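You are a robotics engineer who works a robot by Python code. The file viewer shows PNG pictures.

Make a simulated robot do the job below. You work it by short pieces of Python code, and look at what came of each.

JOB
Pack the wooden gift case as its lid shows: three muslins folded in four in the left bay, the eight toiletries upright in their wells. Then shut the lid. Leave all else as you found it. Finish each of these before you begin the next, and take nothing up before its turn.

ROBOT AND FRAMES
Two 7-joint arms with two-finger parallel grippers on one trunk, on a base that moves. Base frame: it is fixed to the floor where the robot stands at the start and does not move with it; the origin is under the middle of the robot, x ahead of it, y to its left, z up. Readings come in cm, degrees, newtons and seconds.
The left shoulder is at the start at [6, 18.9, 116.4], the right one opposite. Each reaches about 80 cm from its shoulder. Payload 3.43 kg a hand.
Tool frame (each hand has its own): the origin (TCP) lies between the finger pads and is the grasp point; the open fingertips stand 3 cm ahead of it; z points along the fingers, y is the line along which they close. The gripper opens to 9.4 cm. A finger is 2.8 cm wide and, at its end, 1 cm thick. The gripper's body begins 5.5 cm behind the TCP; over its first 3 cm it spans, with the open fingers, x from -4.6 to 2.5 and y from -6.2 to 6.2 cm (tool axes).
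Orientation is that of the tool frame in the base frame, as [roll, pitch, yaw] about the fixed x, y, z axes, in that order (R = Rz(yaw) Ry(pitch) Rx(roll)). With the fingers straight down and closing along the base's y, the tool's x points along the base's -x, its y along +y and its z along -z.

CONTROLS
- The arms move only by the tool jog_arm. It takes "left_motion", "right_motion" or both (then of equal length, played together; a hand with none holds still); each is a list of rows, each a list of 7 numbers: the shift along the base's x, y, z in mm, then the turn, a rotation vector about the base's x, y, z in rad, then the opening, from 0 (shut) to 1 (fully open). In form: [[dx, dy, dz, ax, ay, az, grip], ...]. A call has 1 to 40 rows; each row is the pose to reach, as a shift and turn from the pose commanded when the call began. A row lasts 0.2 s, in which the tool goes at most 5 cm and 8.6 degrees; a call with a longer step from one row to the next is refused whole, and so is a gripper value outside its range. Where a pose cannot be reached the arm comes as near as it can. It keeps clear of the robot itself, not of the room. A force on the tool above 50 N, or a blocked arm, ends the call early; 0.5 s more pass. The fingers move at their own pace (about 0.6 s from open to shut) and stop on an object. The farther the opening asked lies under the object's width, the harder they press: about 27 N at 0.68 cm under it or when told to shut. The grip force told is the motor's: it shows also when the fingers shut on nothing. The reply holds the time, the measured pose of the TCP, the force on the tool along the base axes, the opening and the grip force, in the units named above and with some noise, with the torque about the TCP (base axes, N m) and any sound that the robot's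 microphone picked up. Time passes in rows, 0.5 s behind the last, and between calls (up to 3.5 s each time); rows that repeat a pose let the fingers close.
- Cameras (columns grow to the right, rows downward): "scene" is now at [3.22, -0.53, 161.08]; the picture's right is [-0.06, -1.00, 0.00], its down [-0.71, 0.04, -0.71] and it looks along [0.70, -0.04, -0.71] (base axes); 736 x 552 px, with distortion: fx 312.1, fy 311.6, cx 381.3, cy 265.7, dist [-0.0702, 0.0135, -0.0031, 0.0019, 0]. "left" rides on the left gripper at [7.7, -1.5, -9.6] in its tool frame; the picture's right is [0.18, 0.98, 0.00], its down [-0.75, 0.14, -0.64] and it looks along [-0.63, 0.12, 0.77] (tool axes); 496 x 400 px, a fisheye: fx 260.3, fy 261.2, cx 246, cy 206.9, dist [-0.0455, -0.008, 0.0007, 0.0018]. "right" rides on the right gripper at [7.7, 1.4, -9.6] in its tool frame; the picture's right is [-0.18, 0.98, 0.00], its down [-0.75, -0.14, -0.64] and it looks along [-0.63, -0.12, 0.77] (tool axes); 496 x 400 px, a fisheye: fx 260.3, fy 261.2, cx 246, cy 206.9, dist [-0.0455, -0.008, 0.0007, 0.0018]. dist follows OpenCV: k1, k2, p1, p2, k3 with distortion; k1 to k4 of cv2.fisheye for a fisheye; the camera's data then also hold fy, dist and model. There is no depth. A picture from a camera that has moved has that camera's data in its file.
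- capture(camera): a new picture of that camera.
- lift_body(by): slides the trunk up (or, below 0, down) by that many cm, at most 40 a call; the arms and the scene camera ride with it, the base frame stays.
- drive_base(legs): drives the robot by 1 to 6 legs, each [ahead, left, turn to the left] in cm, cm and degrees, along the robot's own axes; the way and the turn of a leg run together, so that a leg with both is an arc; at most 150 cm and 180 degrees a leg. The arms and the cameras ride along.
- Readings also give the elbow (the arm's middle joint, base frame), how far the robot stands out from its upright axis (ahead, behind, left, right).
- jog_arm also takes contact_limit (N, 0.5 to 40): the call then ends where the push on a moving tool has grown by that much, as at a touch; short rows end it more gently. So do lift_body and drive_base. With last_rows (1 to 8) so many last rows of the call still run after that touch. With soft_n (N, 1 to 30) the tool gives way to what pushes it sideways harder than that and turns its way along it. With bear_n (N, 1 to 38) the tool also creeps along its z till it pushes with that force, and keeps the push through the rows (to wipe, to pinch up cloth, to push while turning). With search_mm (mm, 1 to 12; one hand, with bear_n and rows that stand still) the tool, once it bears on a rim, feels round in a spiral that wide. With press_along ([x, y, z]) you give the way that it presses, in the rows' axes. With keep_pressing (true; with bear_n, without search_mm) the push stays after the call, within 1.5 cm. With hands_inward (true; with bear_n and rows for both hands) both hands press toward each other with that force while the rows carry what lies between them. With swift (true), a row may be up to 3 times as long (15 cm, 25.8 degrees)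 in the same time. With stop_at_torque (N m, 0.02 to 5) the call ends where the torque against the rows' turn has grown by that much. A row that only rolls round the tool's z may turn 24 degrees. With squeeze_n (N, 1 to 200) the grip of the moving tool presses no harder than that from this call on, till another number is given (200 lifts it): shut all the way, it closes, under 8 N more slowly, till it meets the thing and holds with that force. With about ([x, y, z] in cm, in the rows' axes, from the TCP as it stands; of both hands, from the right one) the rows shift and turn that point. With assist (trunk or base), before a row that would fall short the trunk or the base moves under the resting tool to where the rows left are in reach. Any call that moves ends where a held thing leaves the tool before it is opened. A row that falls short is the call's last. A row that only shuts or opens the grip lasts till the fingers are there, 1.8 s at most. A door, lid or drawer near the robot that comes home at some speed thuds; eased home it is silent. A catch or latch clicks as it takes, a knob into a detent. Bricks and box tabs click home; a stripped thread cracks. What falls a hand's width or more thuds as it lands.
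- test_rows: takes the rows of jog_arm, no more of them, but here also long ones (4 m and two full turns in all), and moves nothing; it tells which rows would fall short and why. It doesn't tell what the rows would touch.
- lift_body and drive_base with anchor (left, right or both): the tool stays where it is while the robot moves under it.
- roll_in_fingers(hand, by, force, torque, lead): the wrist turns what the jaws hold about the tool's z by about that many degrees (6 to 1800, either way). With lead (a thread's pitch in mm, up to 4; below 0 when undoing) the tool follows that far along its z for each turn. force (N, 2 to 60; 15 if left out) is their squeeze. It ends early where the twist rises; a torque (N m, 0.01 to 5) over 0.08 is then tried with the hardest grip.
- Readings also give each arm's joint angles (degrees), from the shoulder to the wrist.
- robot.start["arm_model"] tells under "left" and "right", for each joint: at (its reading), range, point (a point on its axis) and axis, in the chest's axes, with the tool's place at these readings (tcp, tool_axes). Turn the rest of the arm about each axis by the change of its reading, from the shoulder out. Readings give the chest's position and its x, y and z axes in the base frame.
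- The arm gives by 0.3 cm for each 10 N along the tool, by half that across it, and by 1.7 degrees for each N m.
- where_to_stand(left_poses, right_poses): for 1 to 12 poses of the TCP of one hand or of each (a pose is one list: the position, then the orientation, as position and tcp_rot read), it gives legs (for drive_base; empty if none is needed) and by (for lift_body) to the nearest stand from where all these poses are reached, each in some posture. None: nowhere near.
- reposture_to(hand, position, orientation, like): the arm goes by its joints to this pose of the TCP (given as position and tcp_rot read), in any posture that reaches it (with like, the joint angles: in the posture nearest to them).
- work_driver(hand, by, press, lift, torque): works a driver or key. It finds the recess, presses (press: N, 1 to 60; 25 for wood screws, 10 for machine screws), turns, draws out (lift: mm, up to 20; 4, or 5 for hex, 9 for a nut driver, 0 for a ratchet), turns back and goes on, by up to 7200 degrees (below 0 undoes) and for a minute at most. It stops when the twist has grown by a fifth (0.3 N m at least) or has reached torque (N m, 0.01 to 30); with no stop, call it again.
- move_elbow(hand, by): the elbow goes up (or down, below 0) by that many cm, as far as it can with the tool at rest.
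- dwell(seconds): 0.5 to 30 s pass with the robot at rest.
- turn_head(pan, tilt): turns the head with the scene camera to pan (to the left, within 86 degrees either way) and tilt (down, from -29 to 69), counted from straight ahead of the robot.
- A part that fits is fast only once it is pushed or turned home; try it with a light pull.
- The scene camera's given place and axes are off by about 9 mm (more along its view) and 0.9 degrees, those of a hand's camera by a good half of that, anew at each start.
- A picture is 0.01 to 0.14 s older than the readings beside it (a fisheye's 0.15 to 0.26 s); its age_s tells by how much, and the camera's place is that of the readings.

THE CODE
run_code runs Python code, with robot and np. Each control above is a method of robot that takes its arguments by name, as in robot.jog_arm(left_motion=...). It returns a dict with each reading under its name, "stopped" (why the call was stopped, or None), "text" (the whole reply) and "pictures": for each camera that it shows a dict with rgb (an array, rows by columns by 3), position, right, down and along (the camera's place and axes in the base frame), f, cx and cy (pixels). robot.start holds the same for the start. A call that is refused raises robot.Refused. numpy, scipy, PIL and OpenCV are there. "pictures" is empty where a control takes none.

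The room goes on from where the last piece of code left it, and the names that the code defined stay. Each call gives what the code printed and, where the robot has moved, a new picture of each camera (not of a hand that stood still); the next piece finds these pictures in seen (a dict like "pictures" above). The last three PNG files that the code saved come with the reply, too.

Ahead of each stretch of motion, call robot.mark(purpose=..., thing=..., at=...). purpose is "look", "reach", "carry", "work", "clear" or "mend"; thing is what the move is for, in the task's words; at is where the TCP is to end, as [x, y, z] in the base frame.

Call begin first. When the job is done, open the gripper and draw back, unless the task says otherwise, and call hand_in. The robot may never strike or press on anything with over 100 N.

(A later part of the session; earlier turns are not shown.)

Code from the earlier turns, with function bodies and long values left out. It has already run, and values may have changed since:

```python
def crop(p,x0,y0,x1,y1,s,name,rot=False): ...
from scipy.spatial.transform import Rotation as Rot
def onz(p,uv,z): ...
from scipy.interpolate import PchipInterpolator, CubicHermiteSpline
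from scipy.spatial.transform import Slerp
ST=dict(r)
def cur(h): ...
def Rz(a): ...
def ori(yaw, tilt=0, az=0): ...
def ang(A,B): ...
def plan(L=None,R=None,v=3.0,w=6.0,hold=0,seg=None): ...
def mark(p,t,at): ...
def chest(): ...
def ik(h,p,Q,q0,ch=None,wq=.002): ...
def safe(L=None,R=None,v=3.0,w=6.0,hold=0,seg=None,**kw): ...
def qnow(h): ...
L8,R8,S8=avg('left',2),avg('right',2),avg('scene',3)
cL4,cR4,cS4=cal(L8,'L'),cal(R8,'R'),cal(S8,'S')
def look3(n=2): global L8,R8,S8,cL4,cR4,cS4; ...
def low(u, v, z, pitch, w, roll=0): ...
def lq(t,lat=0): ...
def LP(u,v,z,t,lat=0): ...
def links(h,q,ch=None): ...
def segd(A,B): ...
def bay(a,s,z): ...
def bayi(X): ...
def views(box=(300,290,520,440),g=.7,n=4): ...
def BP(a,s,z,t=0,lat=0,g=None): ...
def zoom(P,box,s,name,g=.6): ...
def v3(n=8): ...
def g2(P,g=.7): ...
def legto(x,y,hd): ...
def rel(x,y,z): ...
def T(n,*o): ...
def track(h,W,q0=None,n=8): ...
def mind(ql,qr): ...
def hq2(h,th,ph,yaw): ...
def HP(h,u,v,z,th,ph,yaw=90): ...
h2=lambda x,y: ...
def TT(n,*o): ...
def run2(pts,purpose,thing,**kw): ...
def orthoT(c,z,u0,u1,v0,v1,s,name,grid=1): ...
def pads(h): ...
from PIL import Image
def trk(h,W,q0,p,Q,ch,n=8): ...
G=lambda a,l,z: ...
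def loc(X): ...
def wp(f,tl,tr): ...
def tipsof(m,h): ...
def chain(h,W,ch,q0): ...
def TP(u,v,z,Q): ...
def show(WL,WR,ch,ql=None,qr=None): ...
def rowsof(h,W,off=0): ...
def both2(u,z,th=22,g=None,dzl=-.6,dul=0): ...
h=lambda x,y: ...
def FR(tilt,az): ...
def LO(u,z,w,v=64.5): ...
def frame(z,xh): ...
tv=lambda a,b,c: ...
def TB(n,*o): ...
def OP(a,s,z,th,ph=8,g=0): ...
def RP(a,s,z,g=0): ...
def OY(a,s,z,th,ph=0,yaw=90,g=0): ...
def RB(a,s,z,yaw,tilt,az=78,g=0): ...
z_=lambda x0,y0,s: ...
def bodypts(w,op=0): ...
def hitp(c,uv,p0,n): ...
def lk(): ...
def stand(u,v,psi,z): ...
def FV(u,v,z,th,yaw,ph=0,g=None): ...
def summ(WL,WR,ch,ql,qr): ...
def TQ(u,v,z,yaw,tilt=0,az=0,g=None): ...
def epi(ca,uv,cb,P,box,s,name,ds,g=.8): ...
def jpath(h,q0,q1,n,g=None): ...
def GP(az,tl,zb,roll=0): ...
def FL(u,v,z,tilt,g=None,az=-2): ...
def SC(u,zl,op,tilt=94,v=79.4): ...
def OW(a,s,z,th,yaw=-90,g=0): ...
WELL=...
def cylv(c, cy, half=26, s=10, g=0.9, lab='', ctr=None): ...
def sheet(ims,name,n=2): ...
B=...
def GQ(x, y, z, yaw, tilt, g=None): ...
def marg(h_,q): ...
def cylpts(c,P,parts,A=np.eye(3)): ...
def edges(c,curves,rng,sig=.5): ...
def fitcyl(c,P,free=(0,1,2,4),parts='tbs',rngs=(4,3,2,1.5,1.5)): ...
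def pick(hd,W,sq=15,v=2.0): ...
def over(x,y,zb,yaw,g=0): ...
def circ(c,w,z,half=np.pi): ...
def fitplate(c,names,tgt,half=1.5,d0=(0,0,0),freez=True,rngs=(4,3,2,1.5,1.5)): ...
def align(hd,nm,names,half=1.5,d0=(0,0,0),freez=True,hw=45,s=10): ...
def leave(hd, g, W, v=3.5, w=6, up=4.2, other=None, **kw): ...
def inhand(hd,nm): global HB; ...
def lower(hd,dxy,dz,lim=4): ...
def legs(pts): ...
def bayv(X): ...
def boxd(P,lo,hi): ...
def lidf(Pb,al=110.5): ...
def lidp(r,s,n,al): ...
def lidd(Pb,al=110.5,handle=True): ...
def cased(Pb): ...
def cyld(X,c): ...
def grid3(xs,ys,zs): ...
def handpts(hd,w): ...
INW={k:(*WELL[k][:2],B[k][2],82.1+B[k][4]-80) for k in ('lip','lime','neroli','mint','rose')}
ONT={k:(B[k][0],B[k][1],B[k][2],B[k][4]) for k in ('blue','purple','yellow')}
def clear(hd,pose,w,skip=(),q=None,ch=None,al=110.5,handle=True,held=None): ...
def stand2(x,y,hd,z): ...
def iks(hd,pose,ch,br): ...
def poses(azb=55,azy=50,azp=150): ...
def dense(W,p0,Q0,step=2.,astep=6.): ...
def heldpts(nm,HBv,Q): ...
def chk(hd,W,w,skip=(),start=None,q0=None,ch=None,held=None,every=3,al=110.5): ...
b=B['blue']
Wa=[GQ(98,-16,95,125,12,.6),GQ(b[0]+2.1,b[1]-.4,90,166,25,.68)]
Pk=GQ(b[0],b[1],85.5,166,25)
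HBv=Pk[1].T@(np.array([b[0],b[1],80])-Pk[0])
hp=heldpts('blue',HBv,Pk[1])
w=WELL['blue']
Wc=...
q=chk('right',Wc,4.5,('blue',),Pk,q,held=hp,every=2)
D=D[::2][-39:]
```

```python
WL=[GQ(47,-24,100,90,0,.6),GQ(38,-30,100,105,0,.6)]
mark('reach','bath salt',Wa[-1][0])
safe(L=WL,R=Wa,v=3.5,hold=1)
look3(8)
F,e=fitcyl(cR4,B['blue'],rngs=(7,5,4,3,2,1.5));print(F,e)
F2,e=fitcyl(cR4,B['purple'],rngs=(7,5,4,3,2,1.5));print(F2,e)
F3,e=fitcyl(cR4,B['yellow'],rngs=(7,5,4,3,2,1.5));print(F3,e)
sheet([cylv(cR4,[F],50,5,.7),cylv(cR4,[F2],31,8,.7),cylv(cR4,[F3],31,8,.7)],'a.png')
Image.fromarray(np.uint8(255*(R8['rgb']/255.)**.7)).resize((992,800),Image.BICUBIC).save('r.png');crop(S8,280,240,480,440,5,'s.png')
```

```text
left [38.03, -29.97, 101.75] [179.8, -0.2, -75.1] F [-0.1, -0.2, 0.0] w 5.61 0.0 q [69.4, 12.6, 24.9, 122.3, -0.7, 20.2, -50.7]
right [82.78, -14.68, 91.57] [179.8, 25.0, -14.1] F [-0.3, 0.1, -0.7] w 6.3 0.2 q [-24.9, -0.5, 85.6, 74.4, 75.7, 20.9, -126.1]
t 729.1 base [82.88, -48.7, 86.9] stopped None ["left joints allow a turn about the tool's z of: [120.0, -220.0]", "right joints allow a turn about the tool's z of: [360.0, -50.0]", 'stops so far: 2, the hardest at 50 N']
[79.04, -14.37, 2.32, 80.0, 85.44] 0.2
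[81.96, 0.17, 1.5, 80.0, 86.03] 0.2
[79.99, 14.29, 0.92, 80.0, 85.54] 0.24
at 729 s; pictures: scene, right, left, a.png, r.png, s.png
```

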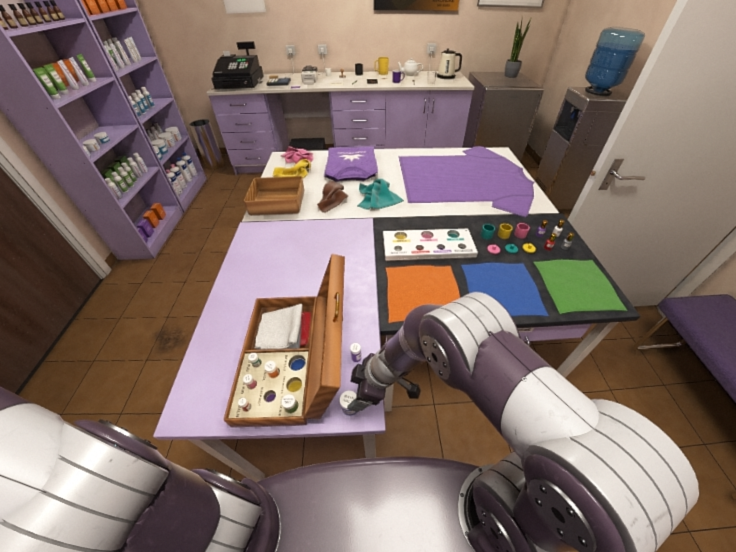

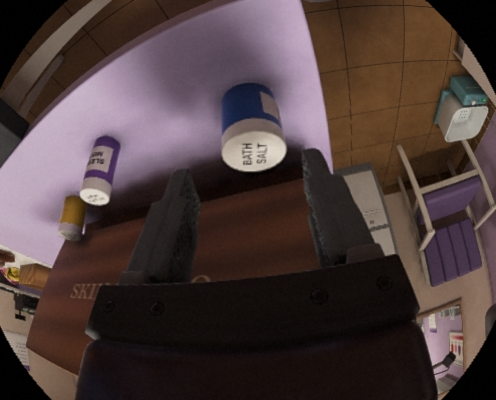

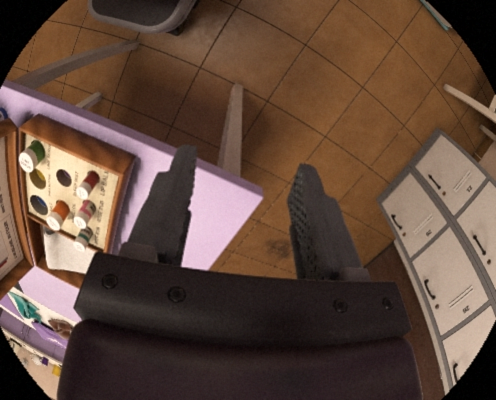

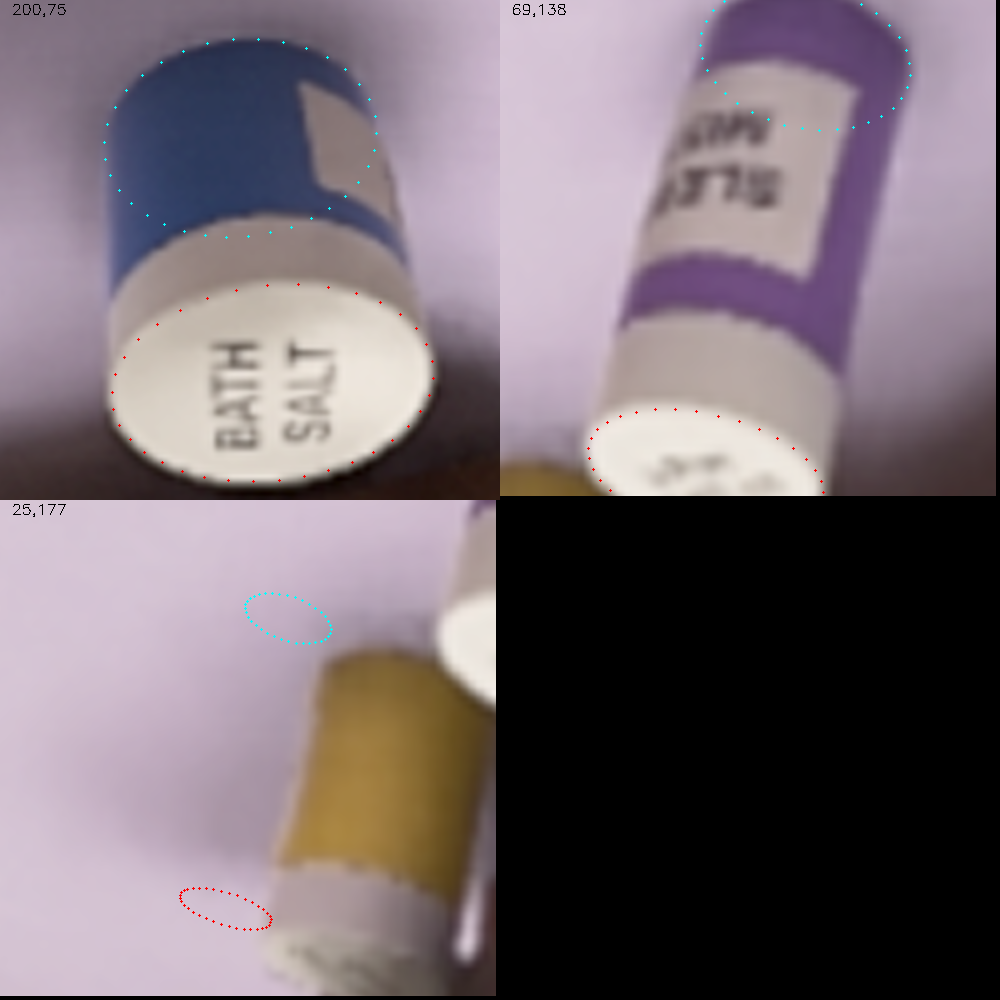

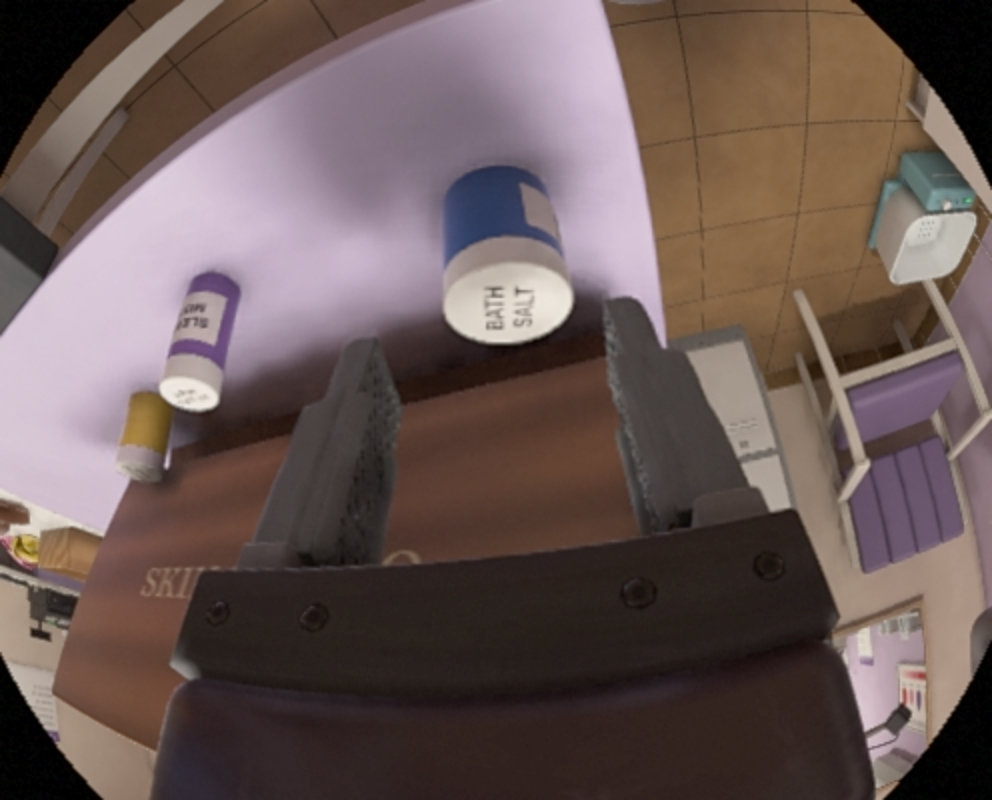

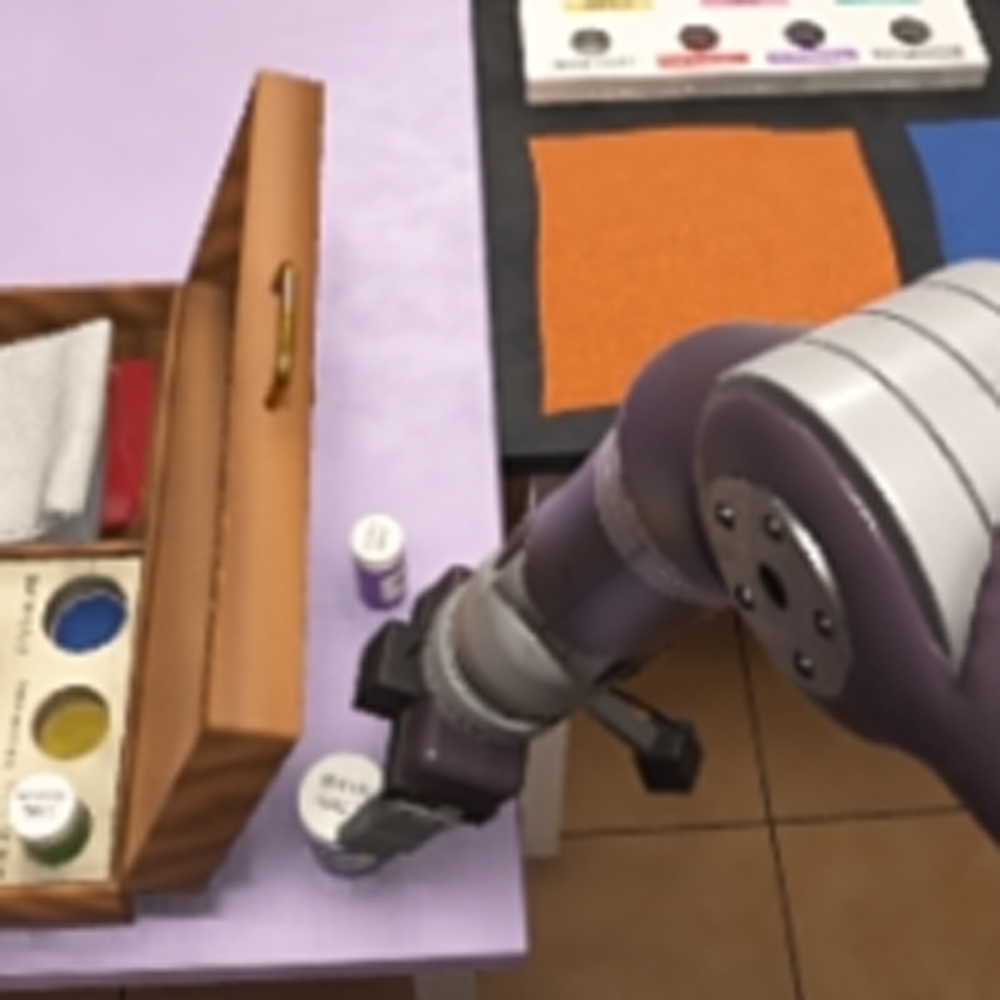

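```python
print(fitcyl(cR4,[79.4,-14.4,2.26,80.4,85.7],free=(0,1,3,4),rngs=(4,3,2,1.5)))
X=np.ravel(onz(cR4,(72.8,195.3),80.1));d=X[:2]-np.array(cR4['position'])[:2];X[:2]+=1.97*d/np.linalg.norm(d)
F3,e=fitcyl(cR4,[X[0],X[1],1.97,80.1,85.6],free=(0,1,4),rngs=(3,2,1.5));print(X,F3,e,bayi([F3[0],F3[1],80]))
Image.fromarray(cylv(cR4,[F3],31,10,.6)).save('a.png')
for u in ((54,693),(130,480),(340,400),(610,352)):
    print(u,lidf(bayv(hitp(cR4,h(*u),lidp(0,0,4.2,110.5),lidp(0,0,5.2,110.5)-lidp(0,0,4.2,110.5)))).round(1))
Pk=GQ(79.4,-14.4,85.6,166,25);w=WELL['blue']
HBv=Pk[1].T@(np.array([79.4,-14.4,80.1])-Pk[0]);hp=heldpts('blue',HBv,Pk[1])
for Wc in ([GQ(81,-15.5,89,166,25),GQ(81.5,-22,98,164,25),GQ(75,-23,103,155,25),GQ(67,-20,103,130,25),GQ(63.5,-11,99,95,25),GQ(64.8,-3.5,95.5,72,25),GQ(w[0],w[1],91.3,70,25)],
           [GQ(81.5,-15,90,166,25),GQ(83.5,-18,102,164,25),GQ(81,-19,111,155,25),GQ(73,-18,112,135,25),GQ(66,-12,104,100,25),GQ(64.8,-3.5,95.5,72,25),GQ(w[0],w[1],91.3,70,25)]):
    D=dense([Pk]+Wc,*cur('right'));D=D[::-1][::2][::-1][-39:]
    print(len(D),robot.test_rows(right_motion=rowsof('right',D))['text'])
```

```text
([79.42, -14.49, 2.26, 80.44, 85.74], 0.21)
[77.27332368 15.11778371 80.1       ] [76.73, 14.79, 1.97, 80.1, 85.56] 0.25 [15.3  5.3  0. ]
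(54, 693) [[19.9  1.8  4.2]]
(130, 480) [[1.4 1.5 4.2]]
(340, 400) [[-0.6 22.4  4.2]]
(610, 352) [[ 1.  37.2  4.2]]
17 right hand would fall short: row 8, 9, 10, 11, 12, 13, 14, 15, 16, 17 (row 8: the arm would meet the robot's body; short by 0.4 cm and 1.0 degrees; another posture of the arm reaches the last pose; with assist the robot looks for a place from which the rows are in reach)
18 every row is in reach
at 729 s; pictures: scene, a.png
```

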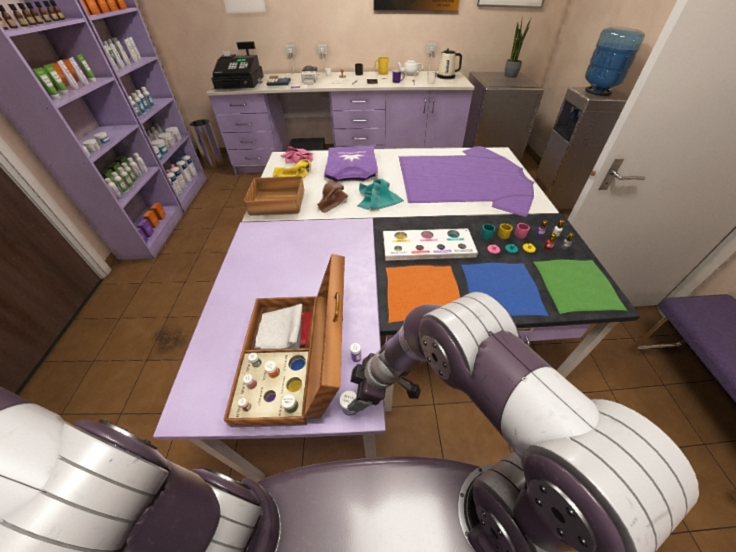

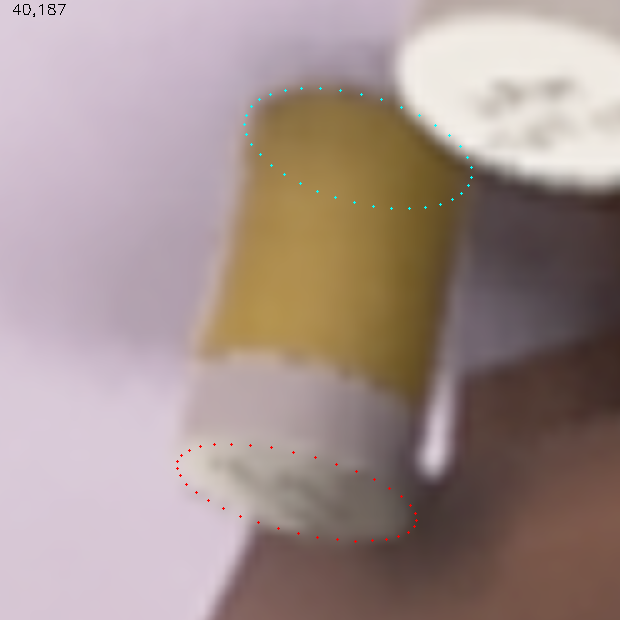

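```python
B['blue']=[79.42,-14.49,2.26,80.44,85.78]
B['yellow']=[77.3,14.9,1.97,80,85.4];ONT['yellow']=(77.3,14.9,1.97,85.4)
Pk=GQ(79.5,-14.48,85.85,166,25,.68)
mark('reach','bath salt',Pk[0])
pick('right',[Pk],sq=20,v=1.8)
look3(8)
F,e=fitcyl(cR4,B['blue'],free=(0,1),parts='bl',rngs=(3,2,1.5));print(F,e)
print(fitcyl(cR4,B['blue'],free=(0,1,3,4),parts='tbl',rngs=(3,2,1.5)))
Image.fromarray(cylv(cR4,[F],65,7,.6)).save('a.png')
```

```text
left [38.08, -29.98, 101.77] [179.8, -0.2, -75.1] F [-0.1, -0.3, 0.2] w 5.61 0.0 q [69.4, 13.0, 24.4, 122.7, -0.7, 19.8, -50.7]
right [80.3, -14.61, 87.52] [-179.8, 24.8, -13.9] F [-0.3, 0.8, 0.5] w 4.47 18.6 q [-29.5, 10.8, 85.9, 65.9, 88.5, 18.6, -135.2]
t 731.2 base [82.88, -48.7, 86.9] stopped None ["right joints allow a turn about the tool's z of: [360.0, -50.0]", 'stops so far: 2, the hardest at 50 N']
[79.47, -14.66, 2.26, 80.44, 85.78] 0.24
([79.36, -14.59, 2.26, 80.27, 85.68], 0.32)
at 731 s; pictures: scene, right, a.png
```

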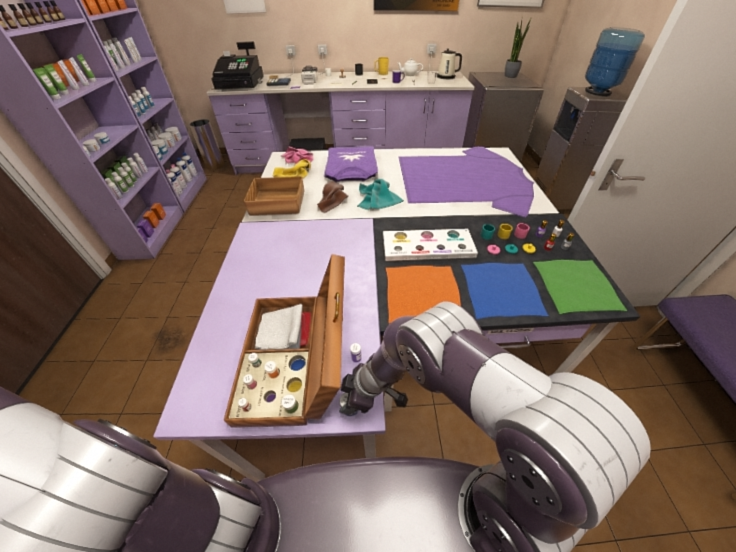

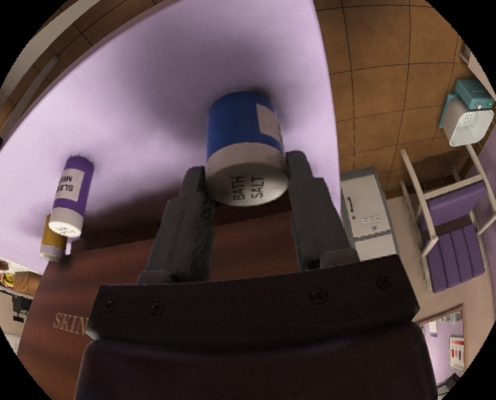

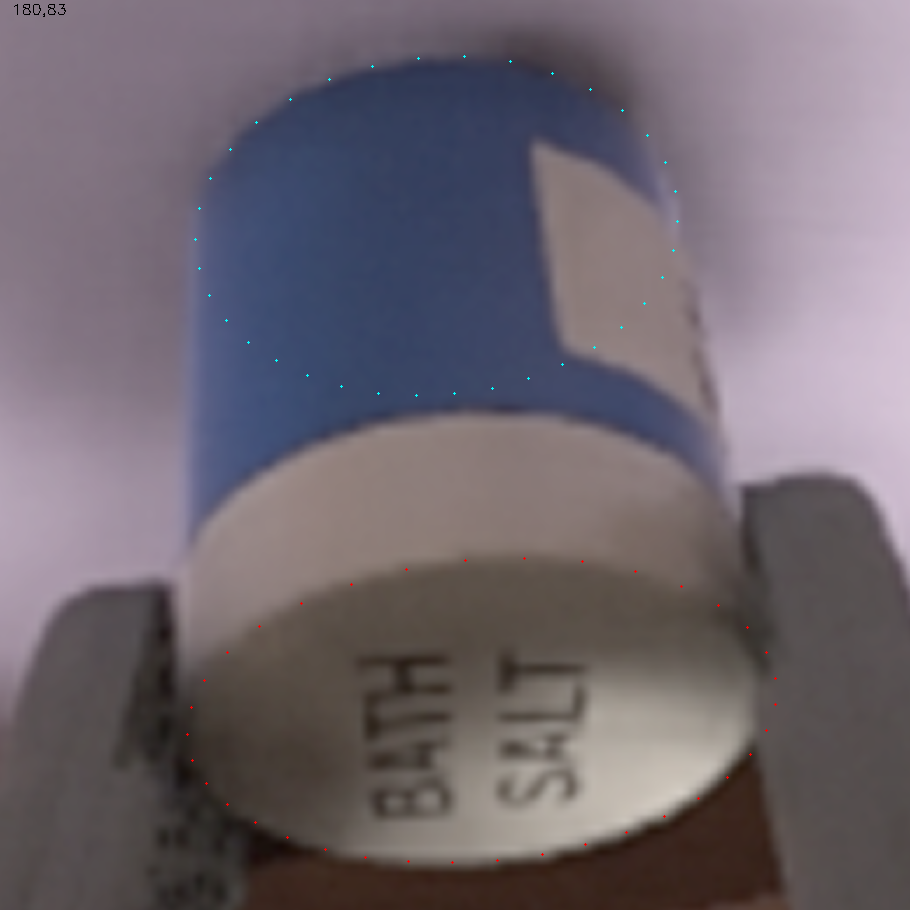

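```python
p,Q=cur('right');HB=Q.T@(np.array([79.42,-14.63,80.35])-p);print(HB);B['blue']=[79.42,-14.63,2.27,80.35,85.75]
TILT=25
def ov(x,y,zb,az,g=0): Q=ori(az,TILT,az);return (np.array([x,y,zb])-Q@HB,Q,g)
def heldp(nm): 
    Q=ori(0,TILT,0);r=B[nm][2];H=B[nm][4]-B[nm][3];a=np.linspace(0,6.28,17)
    return np.vstack([np.c_[r*np.cos(a),r*np.sin(a),np.full(17,z)] for z in (0,H/2,H)])@Q+HB
w=WELL['blue']
Wc=[ov(81.3,-15.2,84.5,166),ov(84,-18,96.5,164),ov(82.5,-19,105.5,155),ov(74,-18,107,135),ov(66,-12,99,100),ov(64.9,-3.3,90.5,68),ov(w[0]-.2,w[1],86.3,62)]
q=chk('right',Wc,4.5,('blue',),held=heldp('blue'),every=2)
m=plan(R=Wc,v=3,w=5.5,hold=2);print(len(m['right_motion']),robot.test_rows(**m)['text'])
print(clear('right',ov(w[0],w[1],82.1,62),5.3,('blue',)))
```

```text
[2.23638169 0.25477713 6.86421048]
0 [ 80. -15.  88.] [ -29   11   85   66   88   19 -135] 0.0 (0.3, 'held', 'table') cam 31.0 wr 32.0
2 [ 82. -15.  92.] [ -26    3   81   78   83   20 -133] 0.0 (1.6, 'body', 'lid') cam 31.0 wr 31.0
4 [ 84. -16.  96.] [ -25   -5   75   91   79   20 -129] 0.0 (1.6, 'body', 'lid') cam 30.0 wr 30.0
6 [ 85. -17. 100.] [ -24  -10   65  103   73   21 -123] 0.0 (3.3, 'held', 'lid') cam 29.0 wr 29.0
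8 [ 85. -18. 105.] [ -24  -12   52  114   65   22 -113] 0.0 (2.2, 'held', 'lid') cam 27.0 wr 28.0
10 [ 84. -19. 110.] [-27 -12  35 124  52  22 -92] 0.0 (1.8, 'held', 'lid') cam 26.0 wr 27.0
12 [ 83. -19. 113.] [-31 -11  25 129  42  22 -72] 0.0 (2.9, 'held', 'lid') cam 24.0 wr 26.0
14 [ 79. -19. 114.] [-41  -4  16 130  26  16 -40] 0.0 (2.4, 'held', 'lid') cam 23.0 wr 25.0
16 [ 75. -18. 114.] [-51   2  13 125  -3  16   5] 0.0 (2.7, 'held', 'lid') cam 22.0 wr 24.0
18 [ 72. -18. 113.] [-56   5  17 117 -21  18  35] 0.0 (2.7, 'held', 'lid') cam 21.0 wr 23.0
20 [ 70. -16. 111.] [-58  10  21 108 -32  22  56] 0.0 (4.2, 'held', 'lid') cam 21.0 wr 24.0
22 [ 68. -15. 109.] [-60  17  24  99 -38  25  71] 0.0 (5.1, 'fing', 'lid') cam 22.0 wr 25.0
24 [ 66. -13. 106.] [-60  24  25  91 -40  29  81] 0.0 (5.4, 'fing', 'lid') cam 23.0 wr 26.0
26 [ 66. -10. 104.] [-59  31  25  83 -40  33  88] 0.0 (5.2, 'body', 'lid') cam 25.0 wr 28.0
28 [ 65.  -8. 102.] [-58  39  23  75 -38  38  92] 0.0 (5.5, 'body', 'lid') cam 28.0 wr 31.0
30 [65. -5. 99.] [-56  48  20  66 -36  43  97] 0.0 (4.0, 'held', 'neroli') cam 31.0 wr 34.0
32 [65. -3. 96.] [-54  58  17  58 -34  47 100] 0.0 (1.9, 'held', 'neroli') cam 33.0 wr 36.0
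33 [66. -2. 93.] [-53  62  16  54 -34  47 102] 0.0 (1.1, 'held', 'case') cam 34.0 wr 37.0
worst (0.3, 'held', 'table', 0)
30 every row is in reach
[(0.4, 'fing', 'case'), (0.5, 'fing', 'lid'), (1.7, 'fing', 'neroli')]
at 731 s; pictures: scene
```

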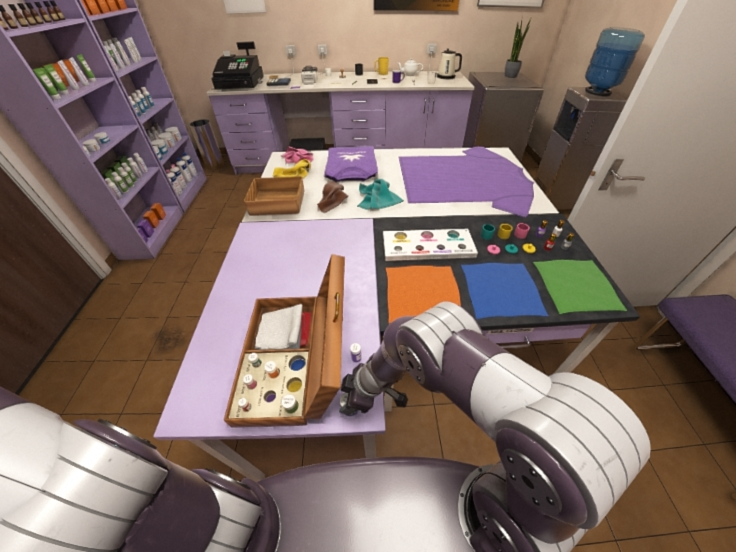

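```python
Wc=[ov(81.6,-15.3,84.5,166),ov(85,-18.3,96.5,164),ov(83.3,-19.3,106,155),ov(74,-18,107.8,135),ov(65.5,-12,99,100),ov(64.9,-3.3,90.5,68),ov(w[0]-.2,w[1],86.3,62)]
mark('carry','bath salt',ov(w[0],w[1],82.1,62)[0])
safe(R=Wc,v=3,w=5.5,hold=2)
look3(8)
Image.fromarray(np.uint8(255*(R8['rgb']/255.)**.7)).resize((992,800),Image.BICUBIC).save('r.png')
p,Q=cur('right');X=p+Q@HB;print(X)
F,e=fitcyl(cR4,[X[0],X[1],2.27,X[2],X[2]+5.4],free=(0,1),parts='bl',rngs=(4,3,2,1.5));print(F,e)
print(fitcyl(cR4,F,free=(0,1,3,4),parts='tbl',rngs=(3,2,1.5)))
d,e2,w1,w2,z=fitplate(cR4,['yellow','purple'],'blue',1.4,(0,0,0),True,rngs=(7,5,4,3,2,1.5));print(d,e2,w1,w2,z)
Image.fromarray(cylv(cR4,[F,[*w1,2.375,z,z]]+[[*(np.add(WELL[n][:2],d[:2])),WELL[n][2]/2,z,z] for n in ('yellow','purple')],85,6,.7,ctr=(246,120))).save('a.png')
```

```text
left [38.06, -29.94, 101.76] [179.8, -0.2, -75.1] F [0.0, -0.2, -0.1] w 5.61 0.1 q [69.3, 10.7, 29.0, 120.1, -0.8, 20.1, -50.6]
right [65.6, -2.24, 93.43] [-179.7, 25.2, -117.6] F [-0.2, -0.2, -1.8] w 4.47 18.1 q [-53.4, 65.0, 9.6, 59.9, -35.4, 45.9, 103.1]
t 737.8 base [82.88, -48.7, 86.9] stopped None ["right joints allow a turn about the tool's z of: [70.0, -270.0]", 'stops so far: 2, the hardest at 50 N']
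[65.82286359 -1.34136209 86.26574974]
[65.9, -1.54, 2.27, 86.27, 91.67] 0.24
([65.98, -1.45, 2.27, 86.1, 91.55], 0.24)
[-0.17 -0.37  0.28] 0.1 [65.81 -1.75] [65.85 -1.78] 84.58
at 738 s; pictures: scene, right, r.png, a.png
```

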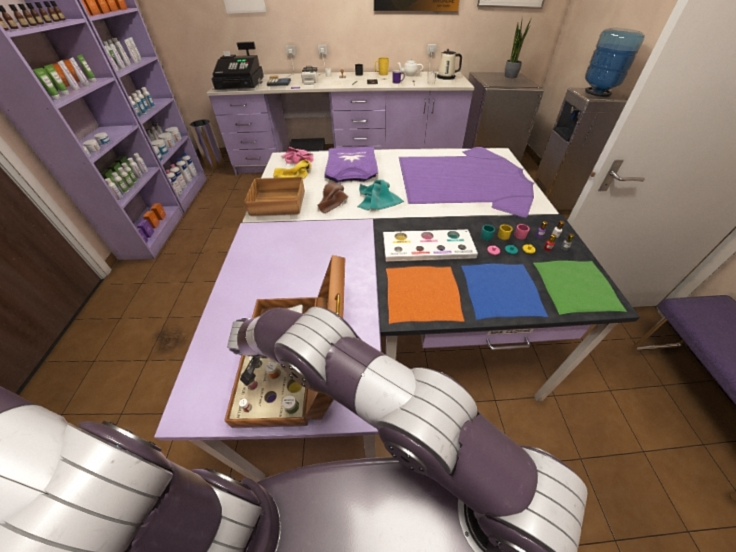

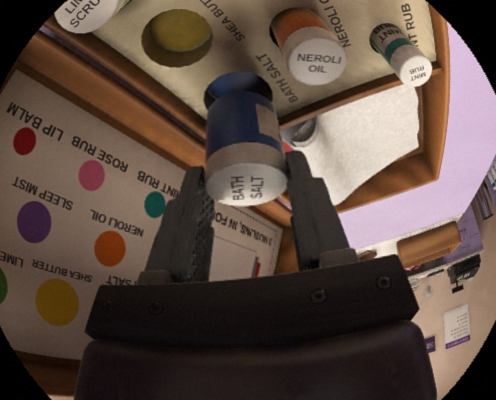

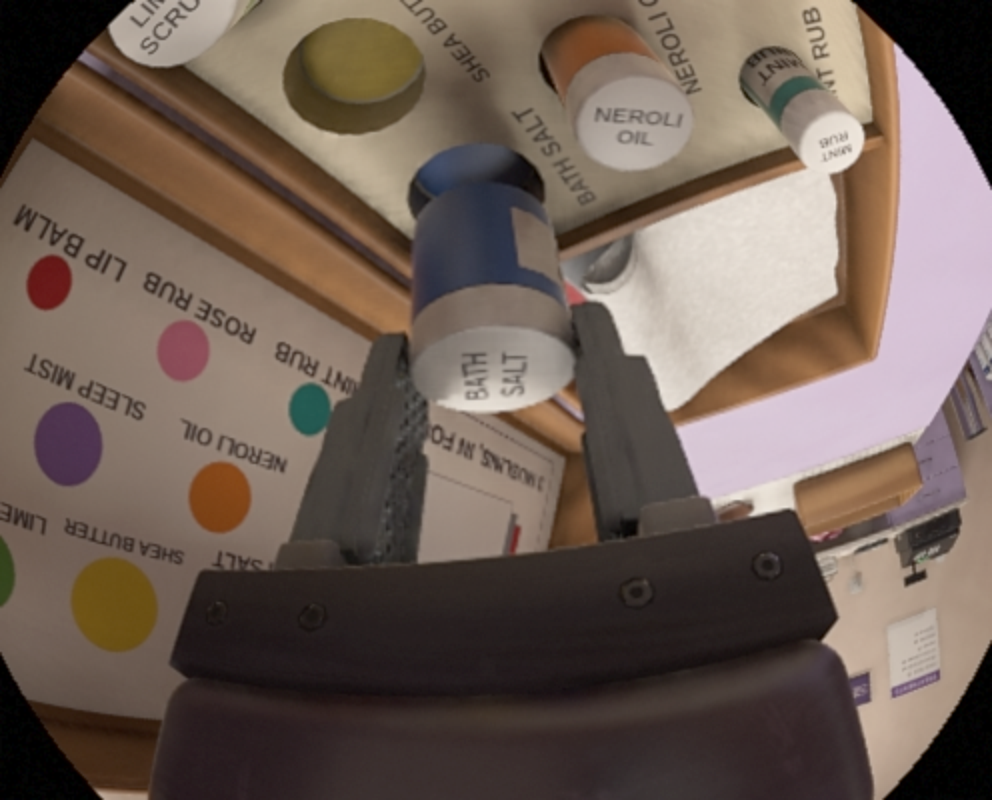

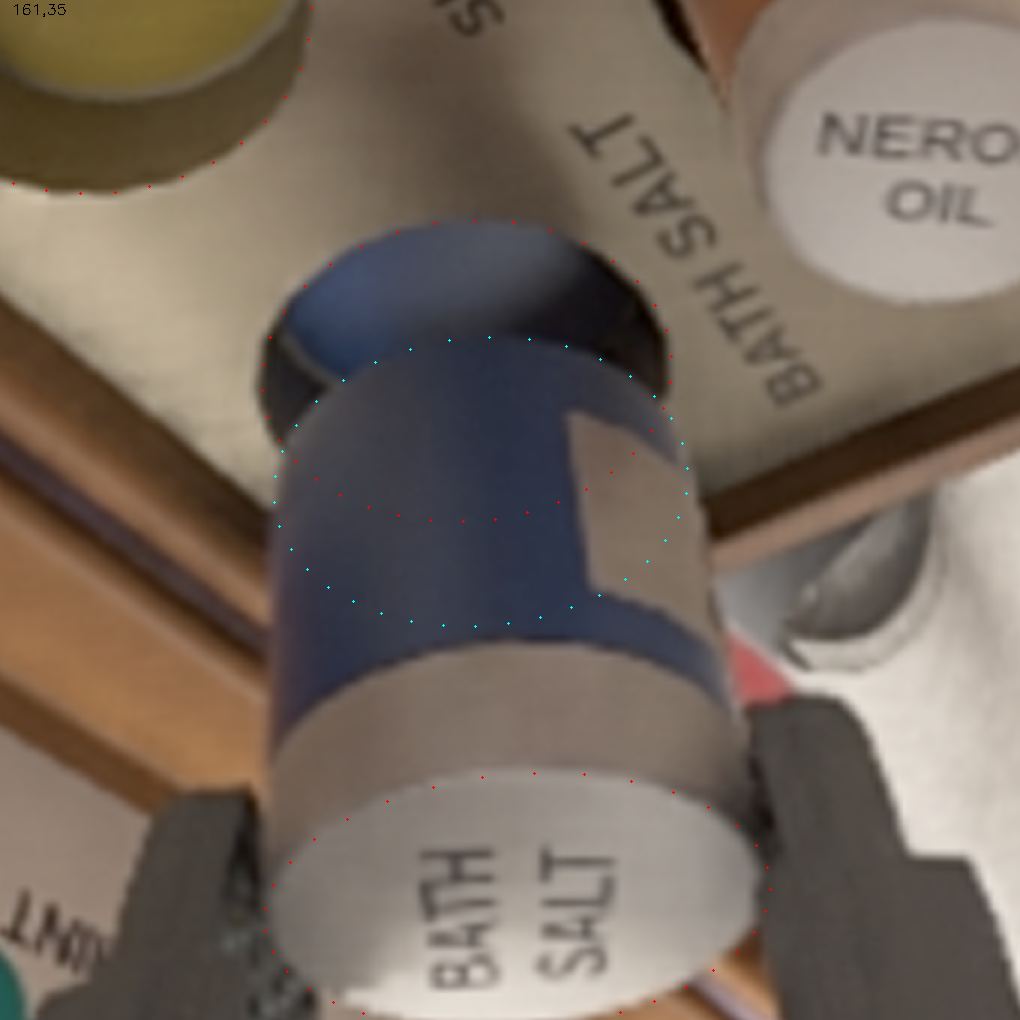

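```python
for D_ in (4.75,4.79):
    WELL['blue']=(65.98,-1.38,D_)
    for half in (1.3,1.6):
        print(D_,half,fitplate(cR4,['yellow'],'blue',half,(-.17,-.37,.28),True,rngs=(2,1.5,1.5)),fitplate(cR4,[],'blue',half,(-.17,-.37,.28),True,rngs=(2,1.5,1.5))[2:])
for r_ in (2.25,2.27):
    for parts,fr in (('bs',(0,1,3)),('tbs',(0,1,3,4)),('t',(0,1,4))):
        print(r_,parts,fitcyl(cR4,[65.9,-1.54,r_,86.27,91.6],free=fr,parts=parts,rngs=(2,1.5,1.5)))
print(np.round(cR4['position'],2))
```

```text
4.75 1.3 (array([-0.16, -0.38,  0.27]), np.float64(0.13), array([65.82, -1.76]), array([65.84, -1.78]), np.float64(84.57)) (array([65.86, -1.77]), array([65.86, -1.77]), np.float64(84.54))
4.75 1.6 (array([-0.15, -0.37,  0.26]), np.float64(0.19), array([65.83, -1.75]), array([65.85, -1.78]), np.float64(84.56)) (array([65.82, -1.83]), array([65.82, -1.83]), np.float64(84.65))
4.79 1.3 (array([-0.16, -0.38,  0.29]), np.float64(0.11), array([65.82, -1.76]), array([65.85, -1.77]), np.float64(84.59)) (array([65.91, -1.69]), array([65.91, -1.69]), np.float64(84.42))
4.79 1.6 (array([-0.15, -0.37,  0.27]), np.float64(0.2), array([65.83, -1.75]), array([65.86, -1.76]), np.float64(84.57)) (array([65.88, -1.74]), array([65.88, -1.74]), np.float64(84.52))
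2.25 bs ([65.82, -1.66, 2.25, 86.42, 91.6], 0.32)
2.25 tbs ([65.95, -1.51, 2.25, 86.16, 91.59], 0.22)
2.25 t ([65.98, -1.49, 2.25, 86.27, 91.57], 0.27)
2.27 bs ([65.87, -1.59, 2.27, 86.35, 91.6], 0.27)
2.27 tbs ([66.0, -1.43, 2.27, 86.07, 91.54], 0.23)
2.27 t ([66.04, -1.4, 2.27, 86.27, 91.51], 0.28)
[ 58.98 -11.56  98.58]
at 738 s; pictures: none, as the robot has not moved
```

```python
mark('carry','bath salt',ov(65.8,-1.6,82.3,62)[0])
lower('right',(-.08,-.24),4.15)
look3(4);Image.fromarray(np.uint8(255*(R8['rgb']/255.)**.7)).resize((992,800),Image.BICUBIC).save('r.png')
```

```text
left [38.06, -29.94, 101.75] [179.8, -0.2, -75.1] F [-0.1, 0.1, 0.2] w 5.61 0.0 q [69.3, 10.7, 29.0, 120.1, -0.8, 20.1, -50.6]
right [65.44, -2.55, 89.61] [-180.0, 25.0, -118.2] F [0.4, 0.5, -0.6] w 4.47 18.4 q [-53.7, 70.3, 10.2, 56.1, -36.4, 44.3, 105.5]
t 740.6 base [82.88, -48.7, 86.9] stopped stopped in row 10 (right hand): the force on the tool changed by as much as was asked; the commanded pose now lies on the row's line, as far along as the tool got ["right joints allow a turn about the tool's z of: [70.0, -280.0]", 'stops so far: 2, the hardest at 50 N', "stopped in row 10 (right hand): the force on the tool changed by as much as was asked; the commanded pose now lies on the row's line, as far along as the tool got"]
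foot at [65.63 -1.66 82.44]
at 741 s; pictures: scene, right, r.png
```

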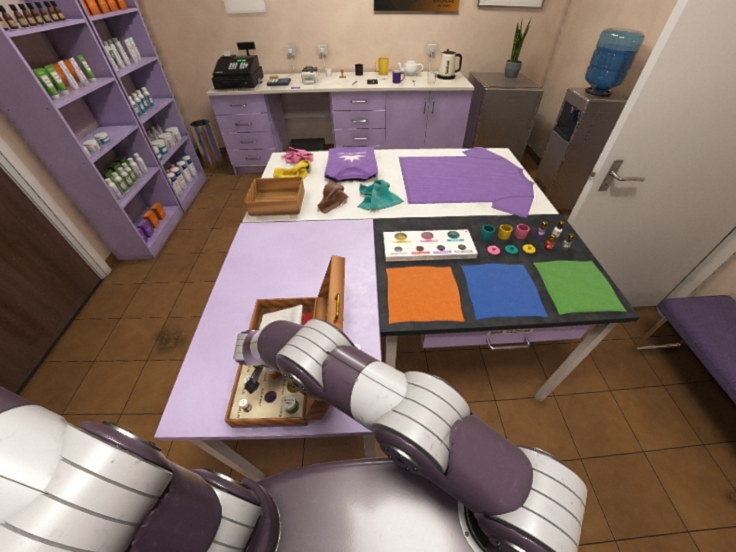

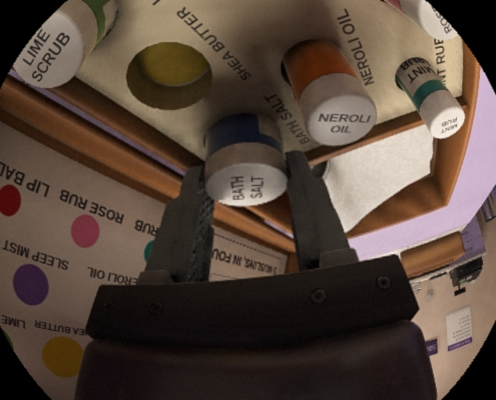

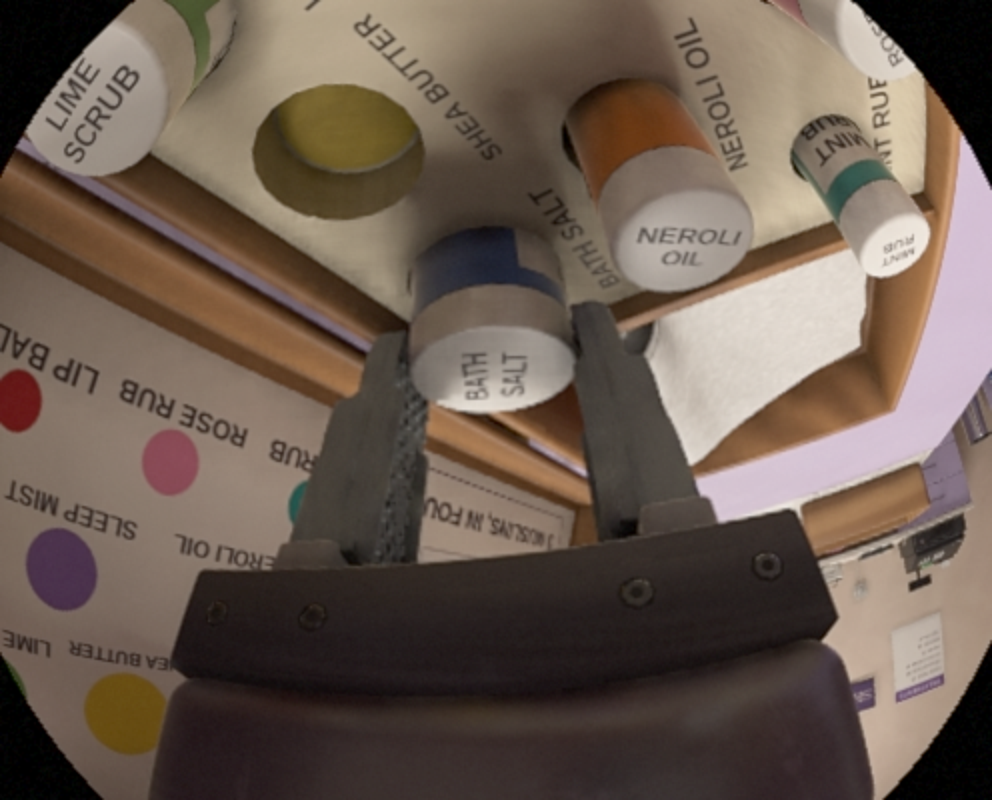

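```python
INW['blue']=(66,-1.4,2.27,87.5);ONT.pop('blue')
B['purple']=[82.3,.1,1.49,80.3,86.2]
p,Q=cur('right')
W=[GQ(65.5,-10,102,95,24,.55),GQ(73.5,-15,109.5,135,23,.52),GQ(84,-11,108,160,22,.52),GQ(86.5,-3.5,99,167,22,.52),GQ(84.3,-.35,90.2,168,22,.52)]
q=chk('right',[(p+[0,0,4],Q)]+W,5.3,('blue','purple'),every=3)
print(robot.test_rows(**plan(R=[(p+[0,0,4],Q,.59)]+W,v=3.5))['text'])
```

```text
0 [65. -3. 90.] [-54  71  10  56 -36  44 105] 0.0 (0.7, 'fing', 'case') cam 34.0 wr 37.0
3 [65. -3. 96.] [-54  59  11  65 -36  43 100] 0.0 (4.5, 'body', 'lid') cam 33.0 wr 36.0
6 [ 65.  -7. 100.] [-56  46  14  79 -39  35  94] 0.0 (4.8, 'body', 'lid') cam 29.0 wr 32.0
9 [ 66. -11. 104.] [-59  35  15  91 -41  29  85] 0.0 (4.9, 'body', 'lid') cam 25.0 wr 28.0
12 [ 67. -13. 107.] [-58  27  14 101 -38  23  70] 0.0 (4.8, 'fing', 'lid') cam 24.0 wr 27.0
15 [ 70. -15. 110.] [-55  19  11 113 -27  17  45] 0.0 (3.6, 'fing', 'lid') cam 23.0 wr 26.0
18 [ 74. -15. 111.] [-48  13   8 123   2  13  -2] 0.0 (3.4, 'fing', 'lid') cam 25.0 wr 27.0
21 [ 80. -14. 111.] [-33   3  23 119  35  19 -61] 0.0 (3.7, 'fing', 'lid') cam 29.0 wr 31.0
24 [ 85. -11. 109.] [-20   5  28 111  40  28 -88] 0.0 (4.3, 'fing', 'lid') cam 35.0 wr 36.0
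27 [ 87.  -6. 104.] [ -15   17   31   99   43   29 -100] 0.0 (3.4, 'fing', 'lid') cam 40.0 wr 41.0
30 [87. -3. 98.] [ -14   30   33   88   46   29 -108] 0.0 (3.9, 'body', 'lid') cam 44.0 wr 45.0
33 [85. -0. 92.] [ -16   42   33   77   50   26 -111] 0.0 (2.5, 'body', 'lid') cam 46.0 wr 47.0
worst (0.7, 'fing', 'case', 0)
every row is in reach
at 741 s; pictures: scene
```

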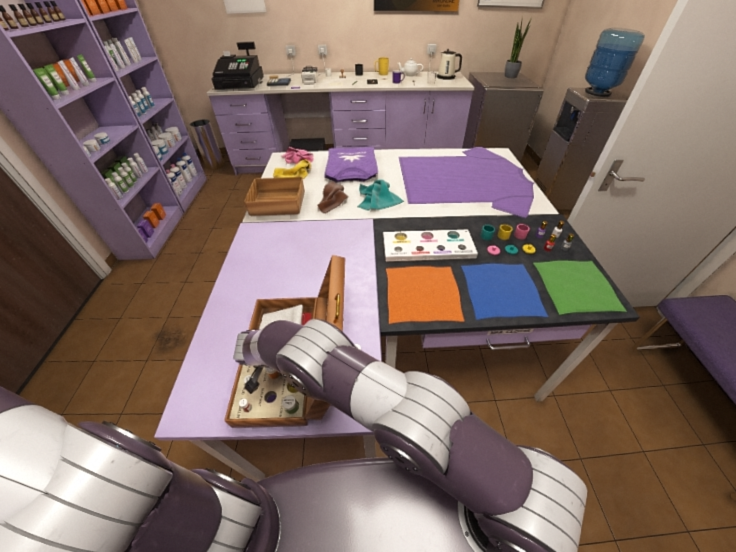

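```python
mark('reach','sleep mist',W[-1][0])
leave('right',.59,W,up=4)
look3(8)
F,e=fitcyl(cR4,B['purple'],free=(0,1,3,4),rngs=(8,6,4,3,2,1.5));print(F,e,fitcyl(cR4,F,free=(0,1,2,4),rngs=(2,1.5)))
F3,e=fitcyl(cR4,[77,14.9,1.98,F[3],F[3]+5.4],free=(0,1,4),rngs=(6,5,4,3,2,1.5));print(F3,e)
sheet([cylv(cR4,[F],50,5,.7),cylv(cR4,[F3],42,6,.6)],'a.png')
crop(S8,215,240,415,440,5,'s.png')
```

```text
left [38.08, -29.96, 101.77] [179.8, -0.2, -75.1] F [0.1, -0.3, -0.1] w 5.61 0.0 q [69.4, 10.9, 29.0, 119.9, -0.7, 20.1, -50.9]
right [85.01, -0.54, 91.87] [179.9, 22.2, -11.8] F [-0.4, 0.1, -0.5] w 4.95 0.0 q [-15.8, 42.9, 31.6, 78.8, 51.3, 26.2, -112.1]
t 747.1 base [82.88, -48.7, 86.9] stopped None ["right joints allow a turn about the tool's z of: [290.0, -70.0]", 'stops so far: 2, the hardest at 50 N']
[81.9, -0.13, 1.49, 80.32, 86.24] 0.1 ([81.9, -0.13, 1.49, 80.32, 86.24], 0.1)
[76.61, 14.52, 1.98, 80.32, 85.68] 0.31
at 747 s; pictures: scene, right, a.png, s.png
```

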